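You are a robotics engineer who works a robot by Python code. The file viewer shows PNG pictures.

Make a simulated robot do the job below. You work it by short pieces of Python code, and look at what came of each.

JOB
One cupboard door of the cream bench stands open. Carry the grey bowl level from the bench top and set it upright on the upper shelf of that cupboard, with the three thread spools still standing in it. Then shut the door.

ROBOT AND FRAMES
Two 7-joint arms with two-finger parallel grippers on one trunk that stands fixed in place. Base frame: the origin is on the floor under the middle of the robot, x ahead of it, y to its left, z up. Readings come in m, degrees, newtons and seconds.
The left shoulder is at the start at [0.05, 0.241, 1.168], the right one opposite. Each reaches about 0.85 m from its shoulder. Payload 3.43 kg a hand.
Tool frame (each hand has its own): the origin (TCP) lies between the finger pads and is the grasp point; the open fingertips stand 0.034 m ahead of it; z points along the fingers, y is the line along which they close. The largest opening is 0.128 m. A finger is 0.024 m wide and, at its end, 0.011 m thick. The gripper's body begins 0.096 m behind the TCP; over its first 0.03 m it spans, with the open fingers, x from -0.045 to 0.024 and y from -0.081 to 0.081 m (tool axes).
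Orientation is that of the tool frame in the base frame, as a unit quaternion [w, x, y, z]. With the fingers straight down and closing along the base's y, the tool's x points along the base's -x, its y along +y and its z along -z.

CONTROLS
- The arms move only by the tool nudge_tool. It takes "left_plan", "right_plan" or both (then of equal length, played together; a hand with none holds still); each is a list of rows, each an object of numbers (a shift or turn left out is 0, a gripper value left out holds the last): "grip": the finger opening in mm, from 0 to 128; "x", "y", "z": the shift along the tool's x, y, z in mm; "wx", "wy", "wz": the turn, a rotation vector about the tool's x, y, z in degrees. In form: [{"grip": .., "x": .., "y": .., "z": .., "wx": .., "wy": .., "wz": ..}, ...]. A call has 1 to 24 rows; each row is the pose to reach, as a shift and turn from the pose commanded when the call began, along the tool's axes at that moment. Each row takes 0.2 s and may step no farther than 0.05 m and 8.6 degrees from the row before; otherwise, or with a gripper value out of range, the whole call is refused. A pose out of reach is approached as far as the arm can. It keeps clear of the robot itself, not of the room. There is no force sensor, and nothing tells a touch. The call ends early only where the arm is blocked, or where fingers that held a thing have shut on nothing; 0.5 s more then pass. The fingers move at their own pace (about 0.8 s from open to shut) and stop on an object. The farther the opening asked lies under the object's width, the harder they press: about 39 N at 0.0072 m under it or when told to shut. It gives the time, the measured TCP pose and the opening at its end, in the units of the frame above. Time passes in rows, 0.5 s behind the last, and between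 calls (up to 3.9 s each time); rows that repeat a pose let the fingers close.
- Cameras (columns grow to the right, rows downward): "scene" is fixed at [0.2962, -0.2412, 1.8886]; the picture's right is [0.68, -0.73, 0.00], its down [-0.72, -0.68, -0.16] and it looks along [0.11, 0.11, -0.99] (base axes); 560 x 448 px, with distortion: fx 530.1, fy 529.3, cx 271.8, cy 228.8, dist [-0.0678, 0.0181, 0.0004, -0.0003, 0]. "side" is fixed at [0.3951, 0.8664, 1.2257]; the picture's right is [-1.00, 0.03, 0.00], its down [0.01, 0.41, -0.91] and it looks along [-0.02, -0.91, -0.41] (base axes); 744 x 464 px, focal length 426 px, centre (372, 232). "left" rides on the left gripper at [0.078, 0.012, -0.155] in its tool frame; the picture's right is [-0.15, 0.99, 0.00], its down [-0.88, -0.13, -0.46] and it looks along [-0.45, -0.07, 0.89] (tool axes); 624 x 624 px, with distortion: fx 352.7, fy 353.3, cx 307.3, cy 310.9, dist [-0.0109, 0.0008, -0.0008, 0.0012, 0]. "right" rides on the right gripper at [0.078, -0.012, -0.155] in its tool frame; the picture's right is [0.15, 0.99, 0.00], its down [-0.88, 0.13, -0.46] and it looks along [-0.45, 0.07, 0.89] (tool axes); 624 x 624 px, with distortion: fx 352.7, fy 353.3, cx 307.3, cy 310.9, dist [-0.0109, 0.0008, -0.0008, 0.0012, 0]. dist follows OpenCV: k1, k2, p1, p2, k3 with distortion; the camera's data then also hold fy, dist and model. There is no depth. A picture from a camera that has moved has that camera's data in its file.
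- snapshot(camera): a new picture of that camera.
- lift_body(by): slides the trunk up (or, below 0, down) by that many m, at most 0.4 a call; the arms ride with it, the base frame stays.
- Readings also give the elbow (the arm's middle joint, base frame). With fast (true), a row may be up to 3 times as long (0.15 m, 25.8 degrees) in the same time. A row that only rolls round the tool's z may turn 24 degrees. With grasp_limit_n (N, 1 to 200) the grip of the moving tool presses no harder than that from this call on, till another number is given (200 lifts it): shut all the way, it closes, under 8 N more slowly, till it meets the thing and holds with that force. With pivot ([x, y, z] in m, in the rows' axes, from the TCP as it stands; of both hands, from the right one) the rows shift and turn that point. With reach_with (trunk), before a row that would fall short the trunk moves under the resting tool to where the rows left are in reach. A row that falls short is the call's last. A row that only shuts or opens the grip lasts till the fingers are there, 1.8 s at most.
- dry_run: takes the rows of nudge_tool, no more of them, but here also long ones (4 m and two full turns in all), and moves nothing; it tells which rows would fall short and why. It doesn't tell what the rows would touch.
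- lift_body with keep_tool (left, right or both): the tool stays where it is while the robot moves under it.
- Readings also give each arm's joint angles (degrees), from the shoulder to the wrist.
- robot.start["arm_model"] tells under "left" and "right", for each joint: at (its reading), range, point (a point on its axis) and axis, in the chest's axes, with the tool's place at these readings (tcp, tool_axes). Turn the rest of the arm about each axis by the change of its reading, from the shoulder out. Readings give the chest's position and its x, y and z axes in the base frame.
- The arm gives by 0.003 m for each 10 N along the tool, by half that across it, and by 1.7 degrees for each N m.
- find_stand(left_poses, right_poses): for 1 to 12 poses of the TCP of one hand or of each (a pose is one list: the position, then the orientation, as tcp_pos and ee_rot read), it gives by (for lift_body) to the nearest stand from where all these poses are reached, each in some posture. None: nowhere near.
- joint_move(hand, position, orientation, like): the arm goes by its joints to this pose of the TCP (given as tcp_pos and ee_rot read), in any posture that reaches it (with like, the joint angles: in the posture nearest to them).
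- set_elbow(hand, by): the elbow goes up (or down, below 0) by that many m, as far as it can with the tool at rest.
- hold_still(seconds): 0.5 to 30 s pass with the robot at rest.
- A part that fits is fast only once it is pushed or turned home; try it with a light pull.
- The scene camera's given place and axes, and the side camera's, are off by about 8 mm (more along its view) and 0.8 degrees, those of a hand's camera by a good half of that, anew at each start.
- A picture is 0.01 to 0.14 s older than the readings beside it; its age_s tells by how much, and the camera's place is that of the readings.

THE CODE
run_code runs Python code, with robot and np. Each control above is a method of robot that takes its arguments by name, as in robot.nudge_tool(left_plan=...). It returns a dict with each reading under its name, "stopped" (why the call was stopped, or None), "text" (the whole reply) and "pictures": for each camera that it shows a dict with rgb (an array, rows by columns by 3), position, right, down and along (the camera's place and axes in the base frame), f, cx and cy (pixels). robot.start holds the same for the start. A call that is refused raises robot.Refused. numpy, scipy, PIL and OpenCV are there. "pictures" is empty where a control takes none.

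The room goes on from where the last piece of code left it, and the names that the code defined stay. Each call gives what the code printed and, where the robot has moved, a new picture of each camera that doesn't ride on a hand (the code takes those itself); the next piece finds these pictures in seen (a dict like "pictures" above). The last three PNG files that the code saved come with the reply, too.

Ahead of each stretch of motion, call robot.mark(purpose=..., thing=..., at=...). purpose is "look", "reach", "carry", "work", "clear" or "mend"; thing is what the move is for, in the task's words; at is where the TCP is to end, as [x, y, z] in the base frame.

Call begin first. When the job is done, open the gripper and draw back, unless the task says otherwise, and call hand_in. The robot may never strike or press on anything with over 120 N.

Request:
begin()

```text
The code runs in /workdir/runs/start0.
time_s: 0.0
left_tcp_pos: [0.437, 0.0633, 1.1499]
left_ee_rot: [-0.001, -0.002, 1.0, 0.0]
left_gripper_width: 0.1281
left_joint angles: [115.2, 19.4, -84.3, 84.8, -66.8, 105.4, -110.2]
left_elbow: [0.3186, 0.3236, 1.2969]
right_tcp_pos: [0.3425, -0.3629, 1.143]
right_ee_rot: [0.0, 0.0, 1.0, 0.0]
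right_gripper_width: 0.1281
right_joint angles: [-7.1, 118.3, 30.8, 110.7, -55.4, 98.8, -146.9]
right_elbow: [0.0863, -0.5056, 1.3227]
trunk travel left (down, up): [-0.34, 0.061]
chest position: [0.0001, -0.0, 1.1685]
chest axes: [[1.0, 0.0, 0.0], [0.0, 1.0, 0.0], [0.0, 0.0, 1.0]]
at 0 s; pictures: scene, side
```

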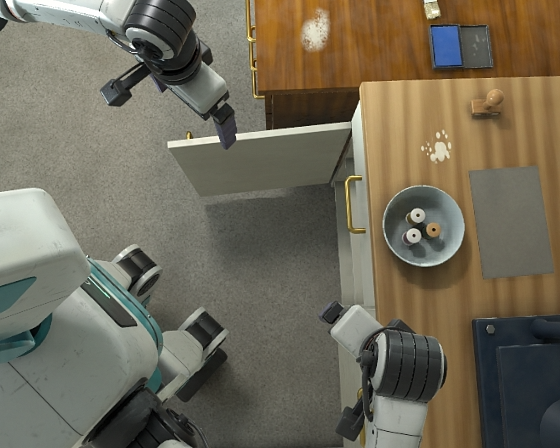

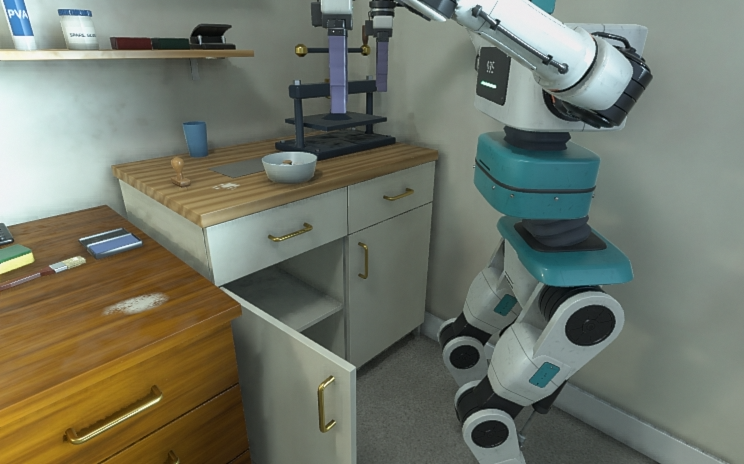

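```python
from PIL import Image
import cv2, json
print(robot.start.keys())
print(robot.start['arm_model'])
P=robot.start['pictures']
for k,v in P.items():
    print(k,{a:b for a,b in v.items() if a!='rgb'})
def up(rgb,name,s=3,box=None):
    im=Image.fromarray(rgb)
    if box: im=im.crop(box)
    im=im.resize((int(im.width*s),int(im.height*s)),Image.BICUBIC); im.save(name)
L0=robot.snapshot(camera='left'); R0=robot.snapshot(camera='right')
print(L0['text'])
L0=L0['pictures']['left'];R0=R0['pictures']['right']
for v in (L0,R0): print({a:b for a,b in v.items() if a!='rgb'})
up(L0['rgb'],'l.png',1.6);up(R0['rgb'],'r.png',1.6)
up(P['side']['rgb'],'side.png',2.2)
```

```text
dict_keys(['stopped', 'text', 'time_s', 'left_tcp_pos', 'left_ee_rot', 'left_gripper_width', 'left_joint angles', 'left_elbow', 'right_tcp_pos', 'right_ee_rot', 'right_gripper_width', 'right_joint angles', 'right_elbow', 'trunk travel left (down, up)', 'chest position', 'chest axes', 'pictures', 'arm_model'])
{'left': {'at': [115.25, 19.41, -84.3, 84.76, -66.82, 105.42, -110.17], 'range': [[-66.0, 170.0], [-23.0, 147.0], [-147.0, 147.0], [2.0, 144.0], [-164.0, 164.0], [-115.0, 115.0], [-172.0, 172.0]], 'point': [[0.05, 0.1768, 0.0], [0.05, 0.2412, 0.0], [0.1293, 0.2721, 0.0374], [0.3196, 0.3254, 0.1293], [0.3681, 0.2469, 0.1625], [0.4362, 0.0625, 0.2169], [0.4362, 0.0624, 0.1619]], 'axis': [[0.0, -1.0, 0.0], [-0.4265, 0.0, 0.9045], [-0.8531, -0.3323, -0.4023], [0.4543, -0.0936, -0.8859], [-0.3337, 0.9042, -0.2666], [0.9382, 0.3462, 0.0001], [-0.0003, 0.0006, 1.0]], 'slides': [False, False, False, False, False, False, False], 'tcp': [0.4363, 0.0623, -0.0191], 'tool_axes': [[-1.0, -0.0016, -0.0003], [-0.0016, 1.0, -0.0006], [0.0003, -0.0006, -1.0]]}, 'right': {'at': [-7.1, 118.3, 30.82, 110.72, -55.42, 98.79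, -146.92], 'range': [[-66.0, 170.0], [-23.0, 147.0], [-147.0, 147.0], [2.0, 144.0], [-164.0, 164.0], [-115.0, 115.0], [-172.0, 172.0]], 'point': [[0.05, -0.1767, 0.0], [0.05, -0.2411, 0.0], [0.0554, -0.323, 0.0438], [0.0863, -0.5092, 0.1527], [0.1734, -0.4723, 0.1786], [0.3424, -0.3624, 0.2098], [0.3424, -0.3624, 0.1548]], 'axis': [[0.0, -1.0, 0.0], [-0.9923, 0.0, 0.1236], [0.0586, -0.8805, 0.4705], [-0.415, 0.4072, 0.8136], [0.8285, 0.5387, 0.153], [-0.5452, 0.8383, 0.0], [0.0002, 0.0001, -1.0]], 'slides': [False, False, False, False, False, False, False], 'tcp': [0.3424, -0.3623, -0.0262], 'tool_axes': [[-1.0, 0.0008, -0.0002], [0.0008, 1.0, 0.0001], [0.0002, 0.0001, -1.0]]}}
scene {'position': array([ 0.2962, -0.2412,  1.8886]), 'right': array([ 0.6838, -0.7297,  0.    ]), 'down': array([-0.7207, -0.6753, -0.1567]), 'along': array([ 0.1143,  0.1071, -0.9877]), 'f': 530.1, 'cx': 271.8, 'cy': 228.8, 'fy': 529.3, 'dist': array([-0.0678,  0.0181,  0.0004, -0.0003,  0.    ]), 'model': 'radial', 'age_s': 0.034}
right {'position': array([ 0.2652, -0.3743,  1.2974]), 'right': array([-0.1466,  0.9892, -0.0011]), 'down': array([0.8807, 0.1309, 0.4553]), 'along': array([ 0.4505,  0.0657, -0.8903]), 'f': 352.7, 'cx': 307.3, 'cy': 310.9, 'fy': 353.3, 'dist': array([-0.0109,  0.0008, -0.0008,  0.0012,  0.    ]), 'model': 'radial', 'age_s': 0.051}
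left {'position': array([0.358 , 0.0751, 1.3043]), 'right': array([ 1.430e-01,  9.898e-01, -4.000e-04]), 'down': array([ 0.8808, -0.1271,  0.4562]), 'along': array([ 0.4515, -0.0656, -0.8898]), 'f': 352.7, 'cx': 307.3, 'cy': 310.9, 'fy': 353.3, 'dist': array([-0.0109,  0.0008, -0.0008,  0.0012,  0.    ]), 'model': 'radial', 'age_s': 0.051}
side {'position': array([0.3951, 0.8664, 1.2257]), 'right': array([-0.9997,  0.0255,  0.    ]), 'down': array([ 0.0104,  0.4086, -0.9127]), 'along': array([-0.0233, -0.9124, -0.4087]), 'f': 426.5, 'cx': 372.0, 'cy': 232.0, 'age_s': 0.031}
taken
{'position': array([0.358 , 0.0751, 1.3043]), 'right': array([ 1.430e-01,  9.898e-01, -4.000e-04]), 'down': array([ 0.8808, -0.1271,  0.4562]), 'along': array([ 0.4515, -0.0656, -0.8898]), 'f': 352.7, 'cx': 307.3, 'cy': 310.9, 'fy': 353.3, 'dist': array([-0.0109,  0.0008, -0.0008,  0.0012,  0.    ]), 'model': 'radial', 'age_s': 0.051}
{'position': array([ 0.2652, -0.3743,  1.2974]), 'right': array([-0.1466,  0.9892, -0.0011]), 'down': array([0.8807, 0.1309, 0.4553]), 'along': array([ 0.4505,  0.0657, -0.8903]), 'f': 352.7, 'cx': 307.3, 'cy': 310.9, 'fy': 353.3, 'dist': array([-0.0109,  0.0008, -0.0008,  0.0012,  0.    ]), 'model': 'radial', 'age_s': 0.051}
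at 0 s; pictures: l.png, r.png, side.png
```

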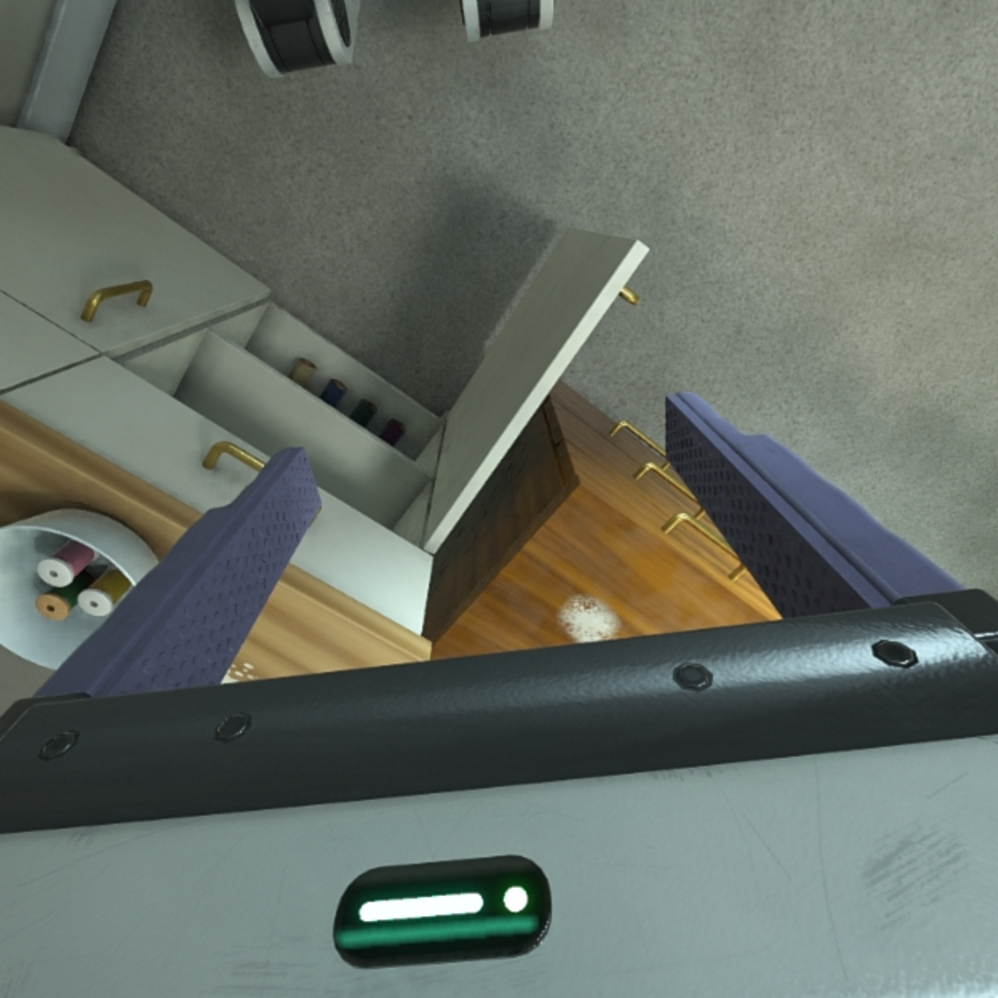

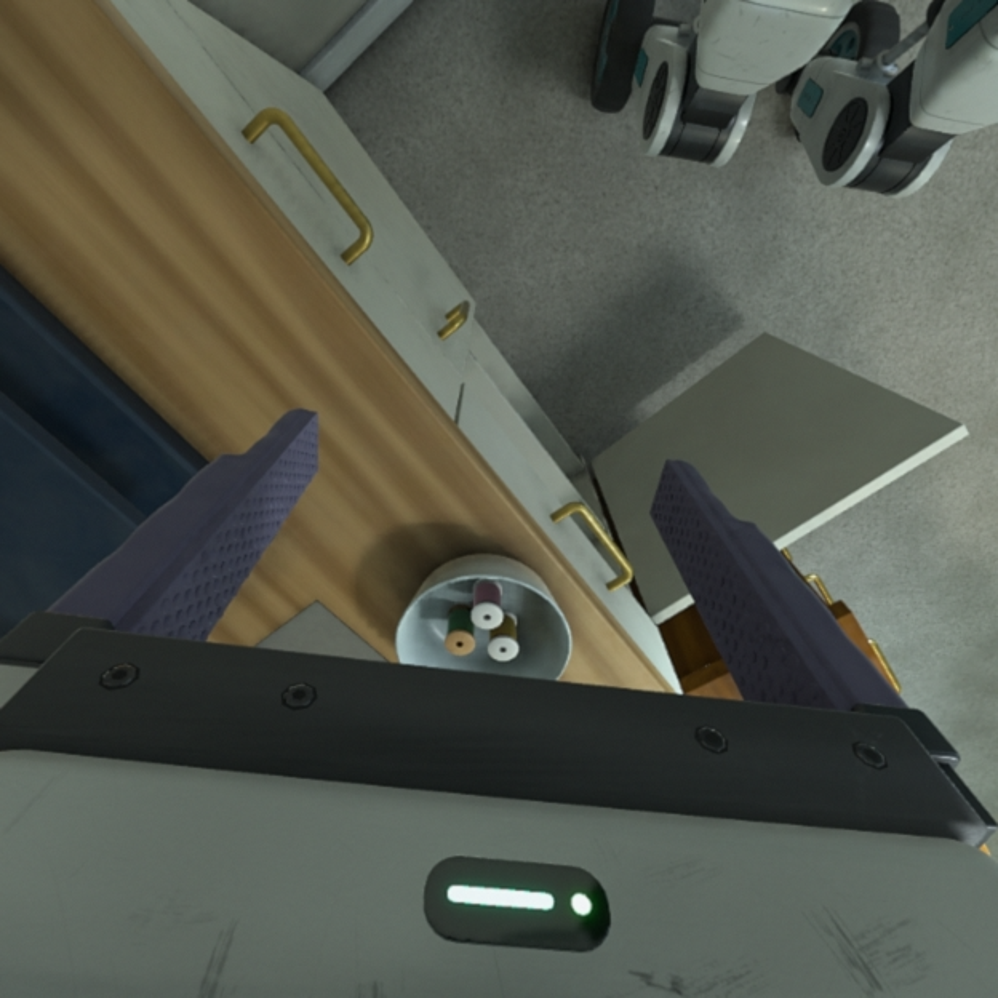

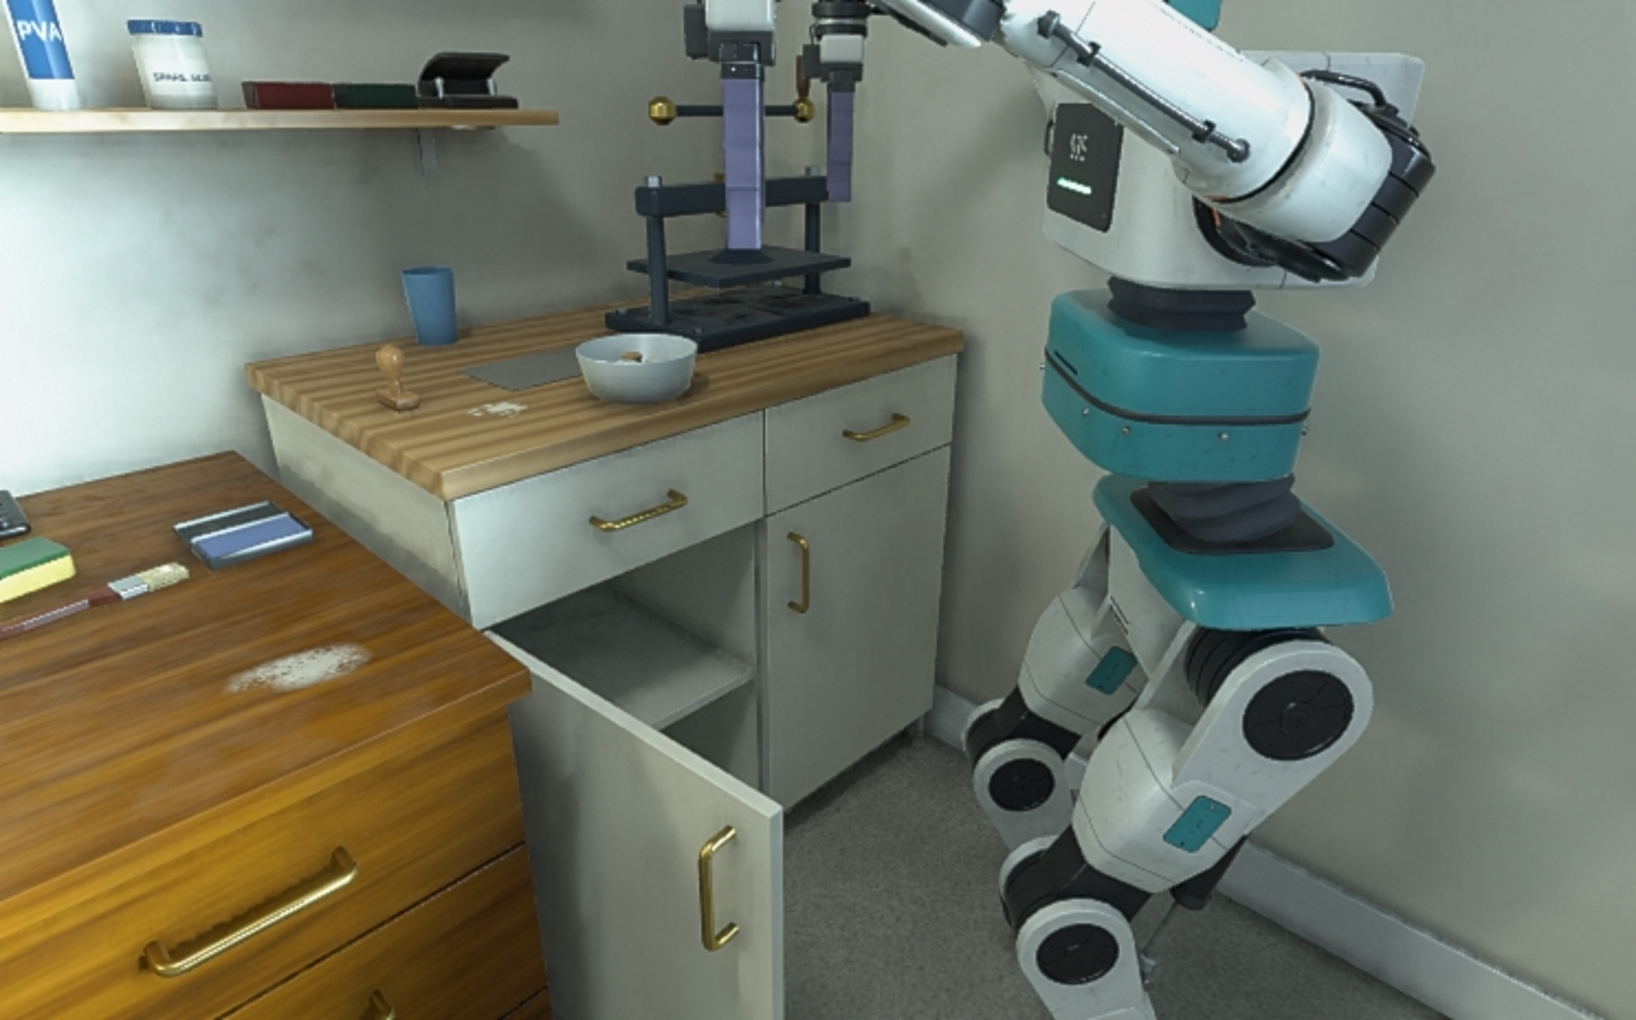

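```python
from PIL import ImageDraw
def grid(pic,name,box,s=4,step=20):
    im=Image.fromarray(pic['rgb']).crop(box)
    im=im.resize((int(im.width*s),int(im.height*s)),Image.BICUBIC)
    d=ImageDraw.Draw(im)
    for x in range((box[0]//step+1)*step,box[2],step):
        X=(x+0.5-box[0])*s; d.line([(X,0),(X,8)],fill=(255,0,0)); d.text((X-8,9),str(x),fill=(255,255,0))
        for y in range((box[1]//step+1)*step,box[3],step):
            Y=(y+0.5-box[1])*s; d.line([(X-2,Y),(X+2,Y)],fill=(255,0,0)); d.line([(X,Y-2),(X,Y+2)],fill=(255,0,0))
    for y in range((box[1]//step+1)*step,box[3],step):
        Y=(y+0.5-box[1])*s; d.line([(0,Y),(8,Y)],fill=(255,0,0)); d.text((10,Y-5),str(y),fill=(255,255,0))
    im.save(name)
grid(P['scene'],'a.png',(150,60,560,330),4)
grid(P['side'],'b.png',(180,130,460,400),4)
grid(L0,'c.png',(0,120,420,440),3.5)
```

```text
at 0 s; pictures: a.png, b.png, c.png
```

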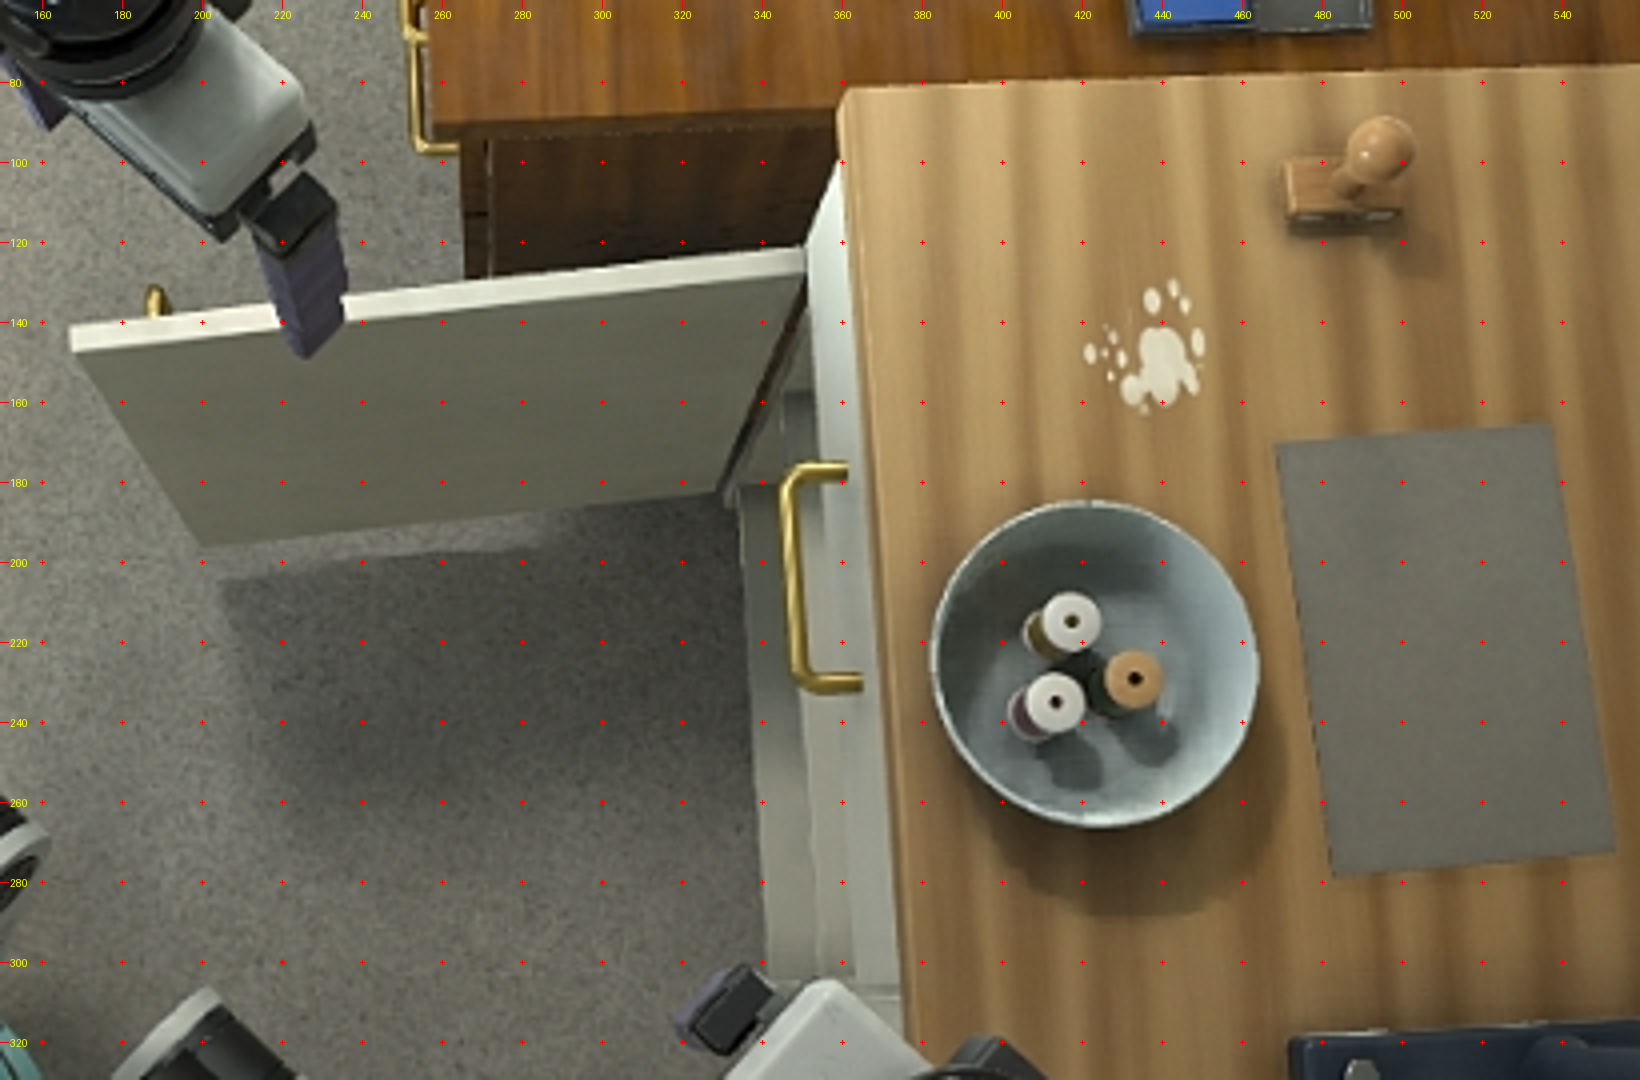

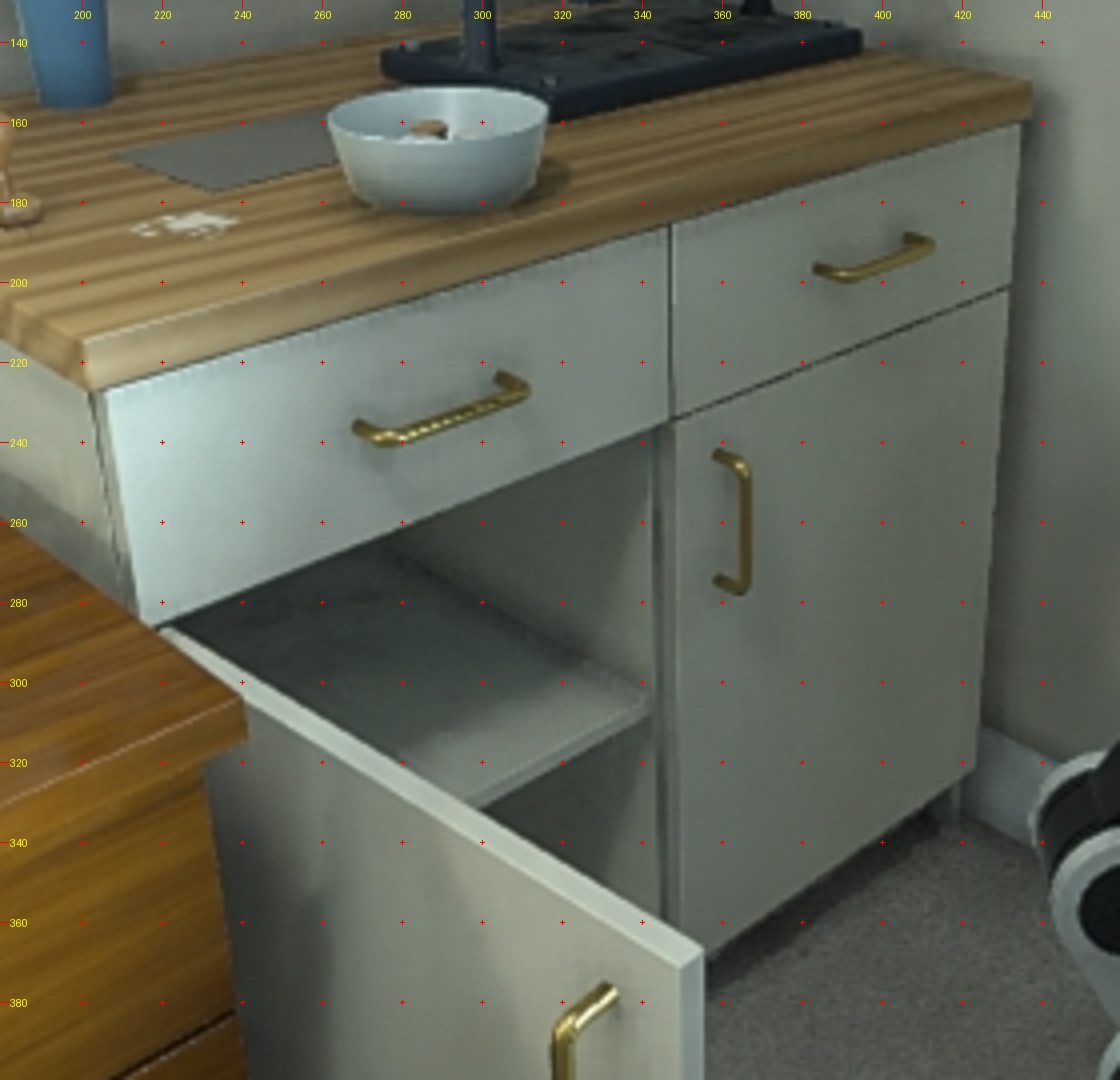

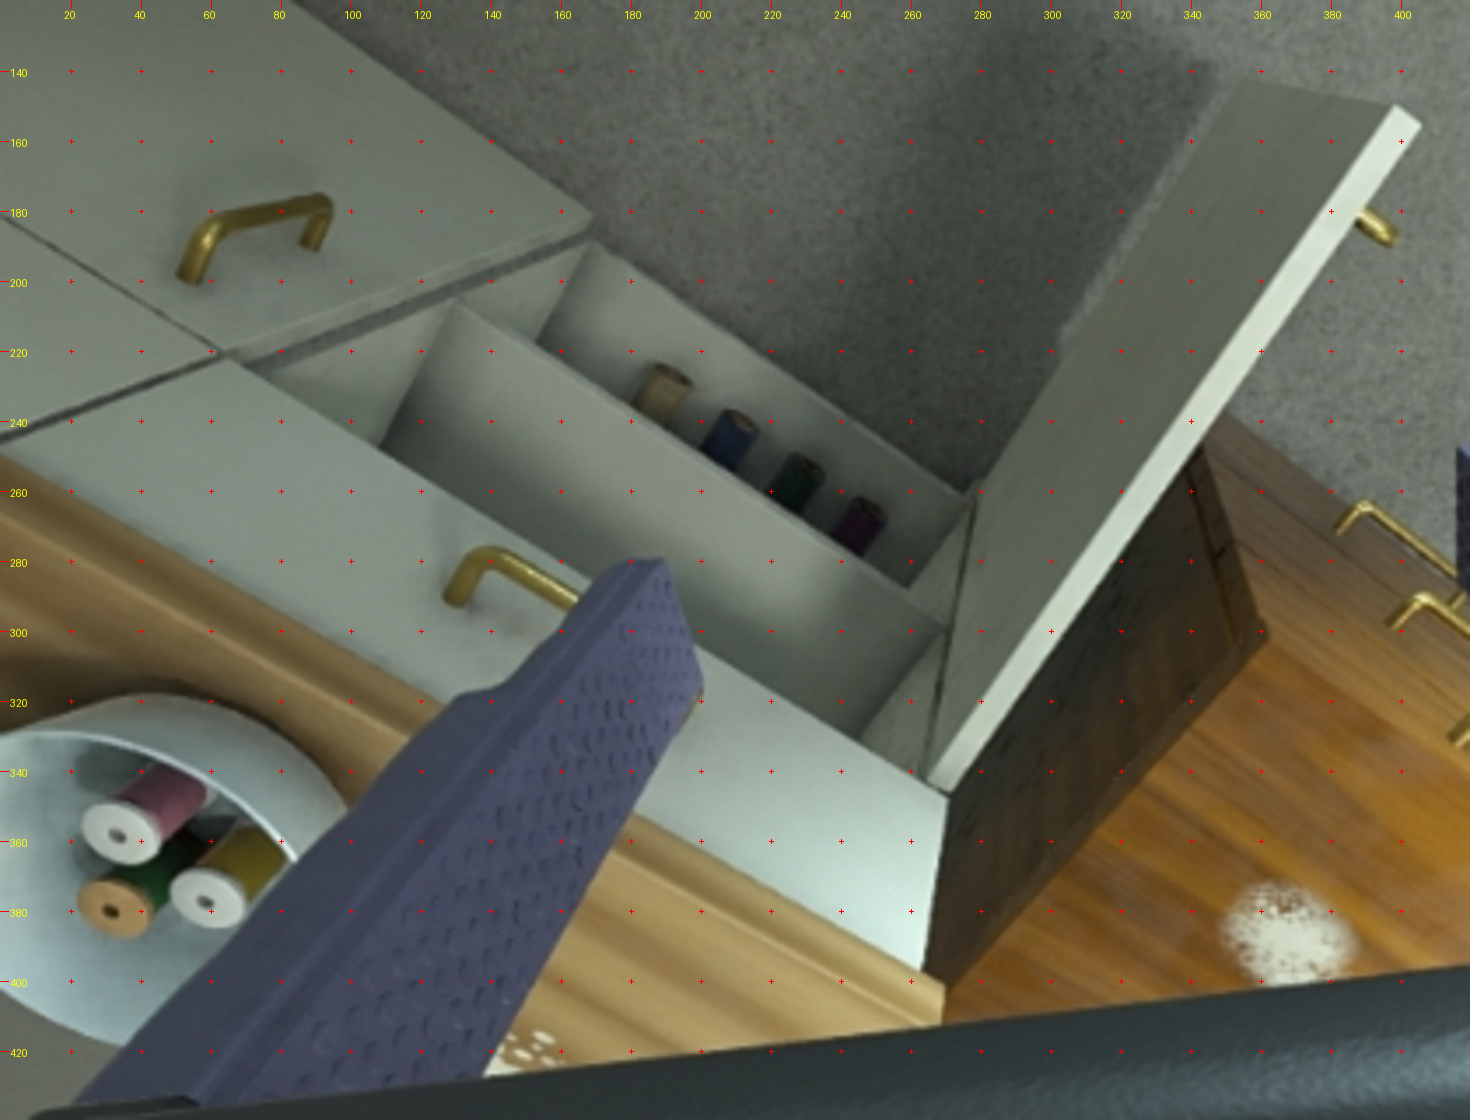

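```python
grid(R0,'a.png',(220,170,624,450),4)
grid(P['side'],'b.png',(240,130,340,200),12,10)
grid(R0,'c.png',(230,330,380,440),9,10)
```

```text
at 0 s; pictures: a.png, b.png, c.png
```

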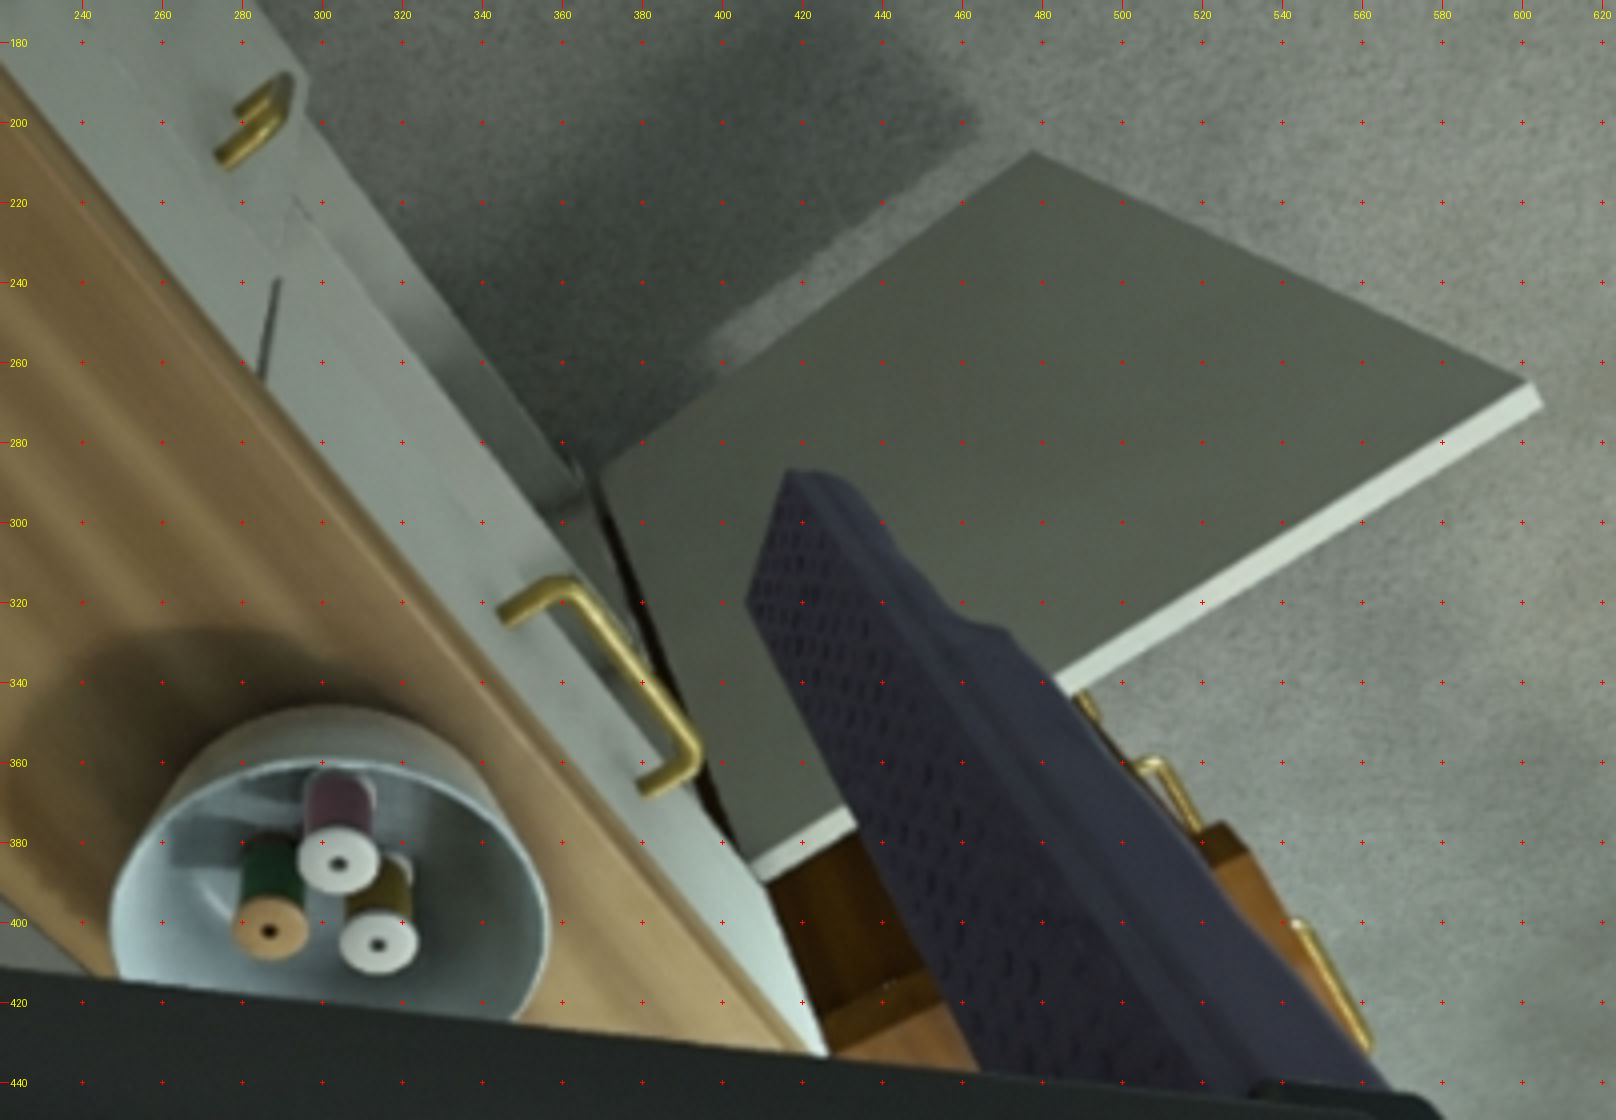

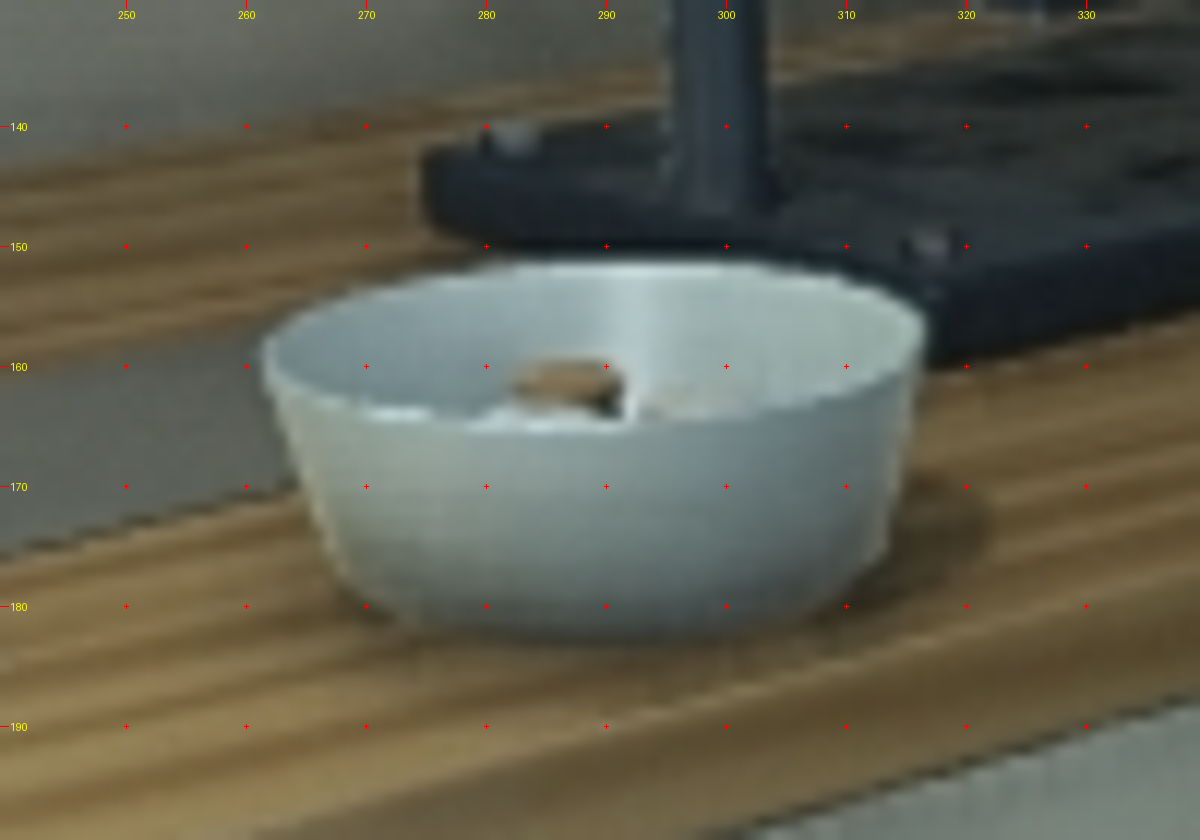

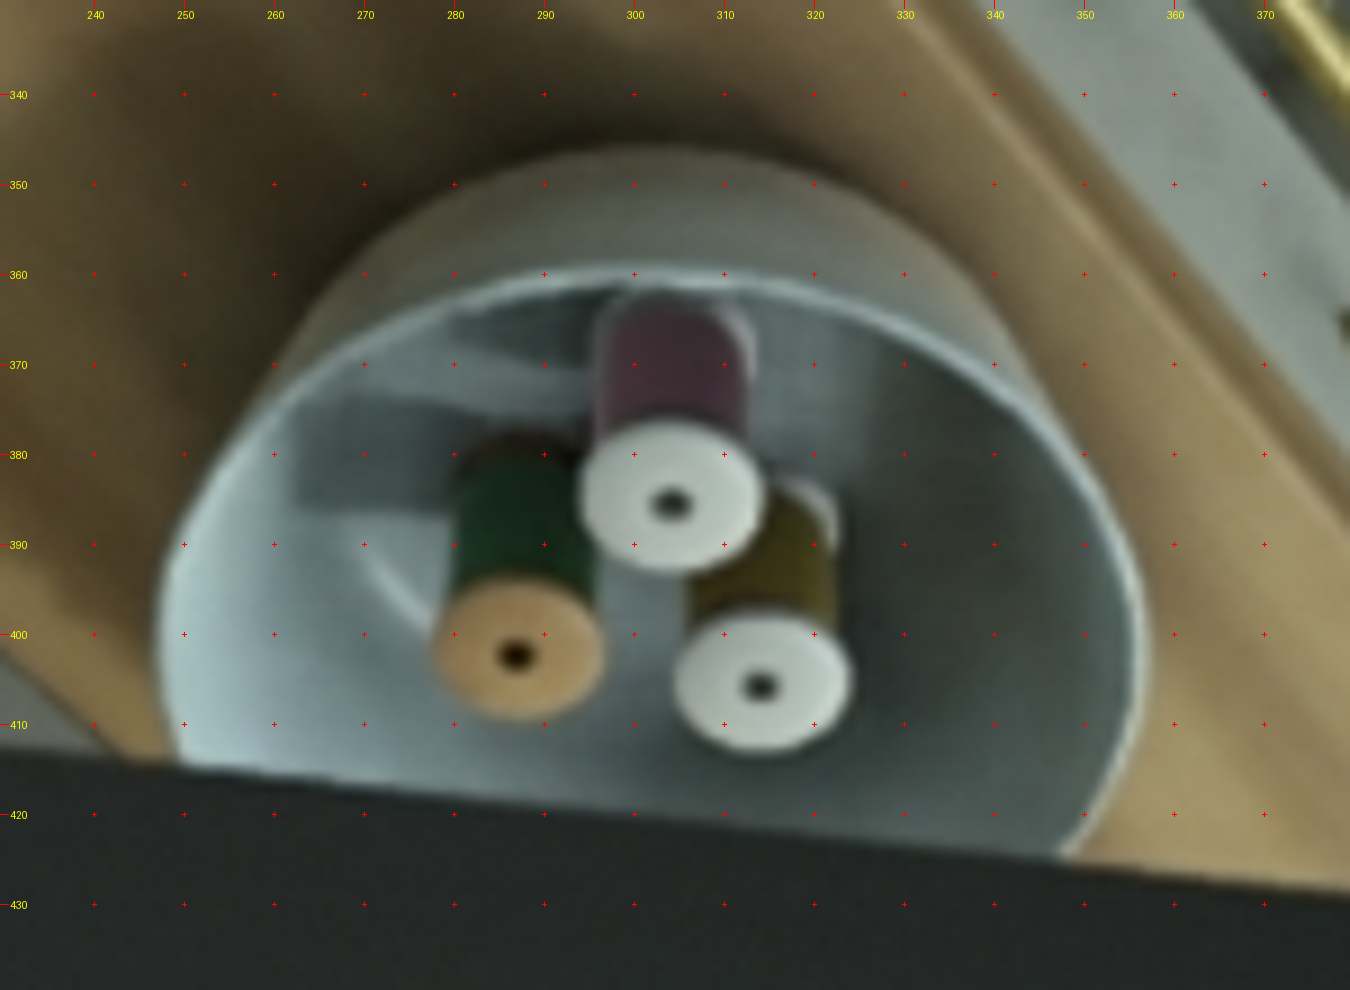

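```python
from scipy.spatial.transform import Rotation as Rot, Slerp
from scipy.optimize import least_squares
np.set_printoptions(precision=4,suppress=True,linewidth=150)
def cam(p,d=None):
    R=np.array([p['right'],p['down'],p['along']],float); u,s,vt=np.linalg.svd(R); R=u@vt
    c=np.array(p['position'],float)
    if d is not None:
        c=c+R.T@d[:3]; R=Rot.from_rotvec(d[3:]).as_matrix()@R
    K=np.array([[p['f'],0,p['cx']],[0,p.get('fy',p['f']),p['cy']],[0,0,1.]])
    return dict(R=R,c=c,K=K,d=np.array(p.get('dist',np.zeros(5)),float))
def proj(C,X):
    X=np.atleast_2d(X); Y=(X-C['c'])@C['R'].T
    x=Y[:,0]/Y[:,2]; y=Y[:,1]/Y[:,2]; r=x*x+y*y; k1,k2,p1,p2,k3=C['d']
    f=1+k1*r+k2*r*r
    xd=x*f+2*p1*x*y+p2*(r+2*x*x); yd=y*f+p1*(r+2*y*y)+2*p2*x*y
    return np.c_[xd*C['K'][0,0]+C['K'][0,2],yd*C['K'][1,1]+C['K'][1,2]]
def ray(C,uv):
    n=cv2.undistortPoints(np.array([[uv]],float),C['K'],C['d'])[0,0]
    d=C['R'].T@np.r_[n,1]; return d/np.linalg.norm(d)
def onz(C,uv,z):
    d=ray(C,uv); return C['c']+d*(z-C['c'][2])/d[2]
def tri(obs):
    A=np.zeros((3,3));b=np.zeros(3)
    for C,uv in obs:
        d=ray(C,uv);M=np.eye(3)-np.outer(d,d);A+=M;b+=M@C['c']
    return np.linalg.solve(A,b)
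pics={'S':P['scene'],'D':P['side'],'L':L0,'R':R0}
obs={
'topFL':{'S':(361.5,81.5),'D':(200.5,214.75)},
'dTFi':{'S':(167.5,147.5),'D':(355.25,366.25),'L':(398.1,149.2),'R':(602.5,264.75)},
'dTFo':{'S':(166.75,141),'D':(350,371.25),'L':(405.8,155.2),'R':(605.5,270.75)},
'dTHi':{'S':(350.75,128),'D':(222.5,286),'L':(264.4,341.8),'R':(407,385)},
'dTHo':{'S':(350.25,121.25),'D':(219,287.25),'L':(270.4,346.1),'R':(410.5,390.25)},
'dBFi':{'S':(200.25,196),'L':(354.6,142.1),'R':(477.75,207.25)},
'dBHi':{'S':(328.5,182.25),'R':(369,288)},
'spY':{'S':(417.25,214.75),'L':(58.1,377.2),'R':(314,405.9)},
'spP':{'S':(413.5,235),'L':(32.9,358.1),'R':(304.2,385.5)},
'spG':{'S':(433.25,229.25),'L':(31.2,379.8),'R':(286.9,402.4),'D':(287,161)},
'hL':{'S':(361.25,177.25),'D':(269,236.5),'R':(380,367)},
'hR':{'S':(365,230.25),'D':(305,224),'L':(129.5,290.9),'R':(345,324)},
'matFL':{'S':(468.25,170.25),'D':(233.75,177.25)},
'matBL':{'S':(537.5,165.5),'D':(208.25,168.75)},
'matFR':{'S':(482.75,278.75),'R':(197.6,374.5)},
'drBR':{'D':(347,234.75),'L':(63.5,220.6),'R':(289,239)},
'shFR':{'D':(341.5,303.75),'L':(129.5,205.2)},
'rhT':{'D':(359,243.5),'L':(53.2,198.6),'R':(274.5,209.75)},
'rhB':{'D':(359,274.75),'L':(88.4,189.8),'R':(279,197.5)},
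}
names=list(obs); cn=list(pics)
C0={k:cam(pics[k]) for k in cn}
X0=np.array([tri([(C0[k],uv) for k,uv in obs[n].items()]) for n in names])
def res(x):
    D=x[:24].reshape(4,6);X=x[24:].reshape(-1,3)
    C={k:cam(pics[k],D[i]) for i,k in enumerate(cn)}
    r=[]
    for i,n in enumerate(names):
        for k,uv in obs[n].items(): r+=list((proj(C[k],X[i])[0]-uv)/0.6)
    for i,k in enumerate(cn):
        s=1 if k in'SD' else .55
        r+=list(D[i,:3]/(np.array([.005,.005,.008])*s))+list(D[i,3:]/(np.radians(.5)*s))
    Xn=dict(zip(names,X))
    for a,b in [('dTFi','dTHi'),('dTFo','dTHo'),('dTFi','dTFo'),('matFL','matBL'),('matFL','matFR'),('hL','hR'),('topFL','matFL')]: r.append((Xn[a][2]-Xn[b][2])/.0015)
    for a,b in [('dTFi','dBFi'),('dTHi','dBHi'),('rhT','rhB')]: r+=list((Xn[a][:2]-Xn[b][:2])/.001)
    return np.array(r)
s=least_squares(res,np.r_[np.zeros(24),X0.ravel()])
Dc=dict(zip(cn,s.x[:24].reshape(4,6)));Xn=dict(zip(names,s.x[24:].reshape(-1,3)))
C={k:cam(pics[k],Dc[k]) for k in cn}
for k in cn: print(k,Dc[k][:3],np.degrees(Dc[k][3:]))
for i,n in enumerate(names): print(n,Xn[n],X0[i],[np.round(np.linalg.norm(proj(C[k],Xn[n])[0]-uv),1) for k,uv in obs[n].items()])
```

```text
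S [ 0.0003 -0.0054 -0.0027] [ 0.207   0.4613 -0.3006]
D [-0.002  -0.0016 -0.0028] [ 0.0674 -0.0851  0.8724]
L [-0.0016  0.001   0.0037] [-0.2322 -0.4851  0.1488]
R [ 0.0012 -0.0028 -0.0027] [ 0.1413 -0.0121 -0.1019]
topFL [ 0.7653 -0.0476  0.8584] [ 0.7666 -0.0541  0.8616] [np.float64(0.3), np.float64(0.3)]
dTFi [0.4077 0.2236 0.6546] [0.4101 0.2196 0.6526] [np.float64(0.2), np.float64(0.1), np.float64(0.2), np.float64(0.2)]
dTFo [0.4181 0.2364 0.6548] [0.4206 0.2325 0.6522] [np.float64(0.1), np.float64(0.5), np.float64(0.2), np.float64(0.2)]
dTHi [ 0.7475 -0.0702  0.6539] [ 0.7491 -0.0754  0.6564] [np.float64(0.4), np.float64(0.6), np.float64(0.2), np.float64(0.5)]
dTHo [ 0.7571 -0.0593  0.6565] [ 0.7579 -0.0644  0.6606] [np.float64(0.5), np.float64(1.2), np.float64(0.7), np.float64(0.3)]
dBFi [0.4082 0.2232 0.0935] [0.4117 0.2128 0.105 ] [np.float64(0.4), np.float64(0.9), np.float64(0.2)]
dBHi [ 0.7476 -0.0701  0.0927] [ 0.7587 -0.0725  0.0755] [np.float64(0.2), np.float64(0.1)]
spY [ 0.6142 -0.3119  0.9048] [ 0.6139 -0.3157  0.9089] [np.float64(0.3), np.float64(0.1), np.float64(0.2)]
spP [ 0.5793 -0.3316  0.9047] [ 0.5791 -0.3353  0.9091] [np.float64(0.0), np.float64(0.0), np.float64(0.0)]
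spG [ 0.6136 -0.352   0.9047] [ 0.6127 -0.3557  0.9085] [np.float64(0.2), np.float64(0.0), np.float64(0.0), np.float64(0.3)]
hL [ 0.6442 -0.1762  0.7439] [ 0.6457 -0.1808  0.7464] [np.float64(0.1), np.float64(0.4), np.float64(0.3)]
hR [ 0.5599 -0.2612  0.744 ] [ 0.5606 -0.2658  0.7467] [np.float64(0.2), np.float64(0.4), np.float64(0.3), np.float64(0.0)]
matFL [ 0.7686 -0.3322  0.859 ] [ 0.7682 -0.337   0.8662] [np.float64(0.2), np.float64(0.6)]
matBL [ 0.8745 -0.4304  0.8586] [ 0.8741 -0.4349  0.8653] [np.float64(0.3), np.float64(0.5)]
matFR [ 0.6194 -0.493   0.859 ] [ 0.6284 -0.4984  0.8501] [np.float64(0.1), np.float64(0.1)]
drBR [ 0.4426 -0.3812  0.6585] [ 0.4426 -0.3839  0.6597] [np.float64(0.6), np.float64(1.0), np.float64(1.0)]
shFR [ 0.4631 -0.3895  0.3874] [ 0.4654 -0.4001  0.3828] [np.float64(0.7), np.float64(0.5)]
rhT [ 0.4052 -0.4164  0.6098] [ 0.4051 -0.419   0.6111] [np.float64(0.3), np.float64(0.2), np.float64(0.4)]
rhB [ 0.4051 -0.4165  0.4879] [ 0.4053 -0.4197  0.49  ] [np.float64(0.2), np.float64(0.6), np.float64(0.7)]
at 0 s; pictures: none, as the robot has not moved
```

```python
pts=np.array([Xn[k][:2] for k in ['hL','hR','drBR','rhT','rhB']])
u_,s_,vt=np.linalg.svd(pts-pts.mean(0)); U=np.r_[vt[0]*np.sign(vt[0][0]),0]; N=np.array([U[1],-U[0],0]); Z=np.array([0,0,1.])
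print(U,N,np.degrees(np.arctan2(U[1],U[0])))
def tob(p): p=np.asarray(p); return np.array([p@U,p@N,p[...,2]]).T
def fromb(u,n,z): return u*U+n*N+z*Z
for n in names: print(n,tob(Xn[n]))
print('topFR',tob(onz(C['D'],(437.5,150.75),.859)))
print('shFL',tob(onz(C['L'],(269.5,298.1),.387)), 'left wall', tob(onz(C['L'],(245.5,330.5),.387)),'right wall',tob(onz(C['L'],(108,247),.387)))
# rim
rim={'S':[(150+x/4-.5,60+y/4-.5) for x,y in [(933,655),(1090,502),(1257,665),(1100,825),(975,550),(1207,548),(1213,778),(982,778)]],
'D':[(261.7,159.5),(316.5,156.5),(292,151.6),(286,165),(270,163.8),(305,163.2),(275,153.3),(308,152.8)],
'R':[(247.7,400),(356.3,402),(302,360),(270,368),(255,381),(335,368.5),(350,383),(351,419)],
'L':[(x/3.5-.5,120+y/3.5-.5) for x,y in [(60,733),(150,749),(230,792),(290,855),(60,1022)]]}
th=np.linspace(0,2*np.pi,1441)
def circ(c,r): return np.c_[c[0]+r*np.cos(th),c[1]+r*np.sin(th),np.full_like(th,c[2])]
def rr(x,C,rim):
    r=[]
    for k in rim:
        q=proj(C[k],circ(x[:3],x[3])).astype(np.float32)
        r+=[cv2.pointPolygonTest(q,(float(p[0]),float(p[1])),True) for p in rim[k]]
    return r
s=least_squares(rr,[.6,-.33,.915,.075],args=(C,rim),diff_step=1e-3);print(s.x,s.fun,tob(s.x[:3]))
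B=s.x[:3].copy();RB=s.x[3]
def overlay(pic,Ck,curves,name,box,s):
    im=Image.fromarray(pic['rgb']).crop(box);im=im.resize((int(im.width*s),int(im.height*s)),Image.BICUBIC);d=ImageDraw.Draw(im)
    for cu in curves:
        q=(proj(Ck,cu)+.5-np.array(box[:2]))*s; d.line([tuple(p) for p in q],fill=(255,0,0))
    im.save(name)
cs=[circ(B,RB),circ([B[0],B[1],.859],.05),circ([B[0],B[1],.869],.064)]
overlay(P['side'],C['D'],cs,'a.png',(240,130,340,200),12)
overlay(R0,C['R'],cs,'b.png',(230,330,380,440),9)
overlay(L0,C['L'],cs,'c.png',(0,300,150,440),7)
```

```text
[0.7046 0.7096 0.    ] [ 0.7096 -0.7046  0.    ] 45.200598367053495
topFL [0.5055 0.5766 0.8584]
dTFi [0.4459 0.1317 0.6546]
dTFo [0.4624 0.1301 0.6548]
dTHi [0.4769 0.5798 0.6539]
dTHo [0.4914 0.579  0.6565]
dBFi [0.446  0.1323 0.0935]
dBHi [0.477  0.5799 0.0927]
spY [0.2115 0.6556 0.9048]
spP [0.1729 0.6447 0.9047]
spG [0.1826 0.6835 0.9047]
hL [0.3289 0.5813 0.7439]
hR [0.2092 0.5814 0.744 ]
matFL [0.3058 0.7794 0.859 ]
matBL [0.3108 0.9238 0.8586]
matFR [0.0866 0.7869 0.859 ]
drBR [0.0414 0.5827 0.6585]
shFR [0.05   0.6031 0.3874]
rhT [-0.0099  0.5809  0.6098]
rhB [-0.0101  0.5809  0.4879]
topFR [-0.4075  0.5695  0.859 ]
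shFL [0.478  0.6038 0.387 ] left wall [0.4804 0.7351 0.387 ] right wall [0.0486 0.738  0.387 ]
[ 0.6024 -0.3313  0.9184  0.0764] [ 0.2037 -0.0261 -0.0754 -0.1266  0.1506 -0.7246  0.0731 -0.6156 -0.488  -0.256  -0.2591  0.4289  0.1306  0.5165 -0.0514 -0.3513  0.1062  0.142
  0.1696  0.3374  0.4445 -0.0967  0.422   0.6585  0.0081 -0.869  -0.7236  0.2976  0.1366] [0.1894 0.6609 0.9184]
at 0 s; pictures: a.png, b.png, c.png
```

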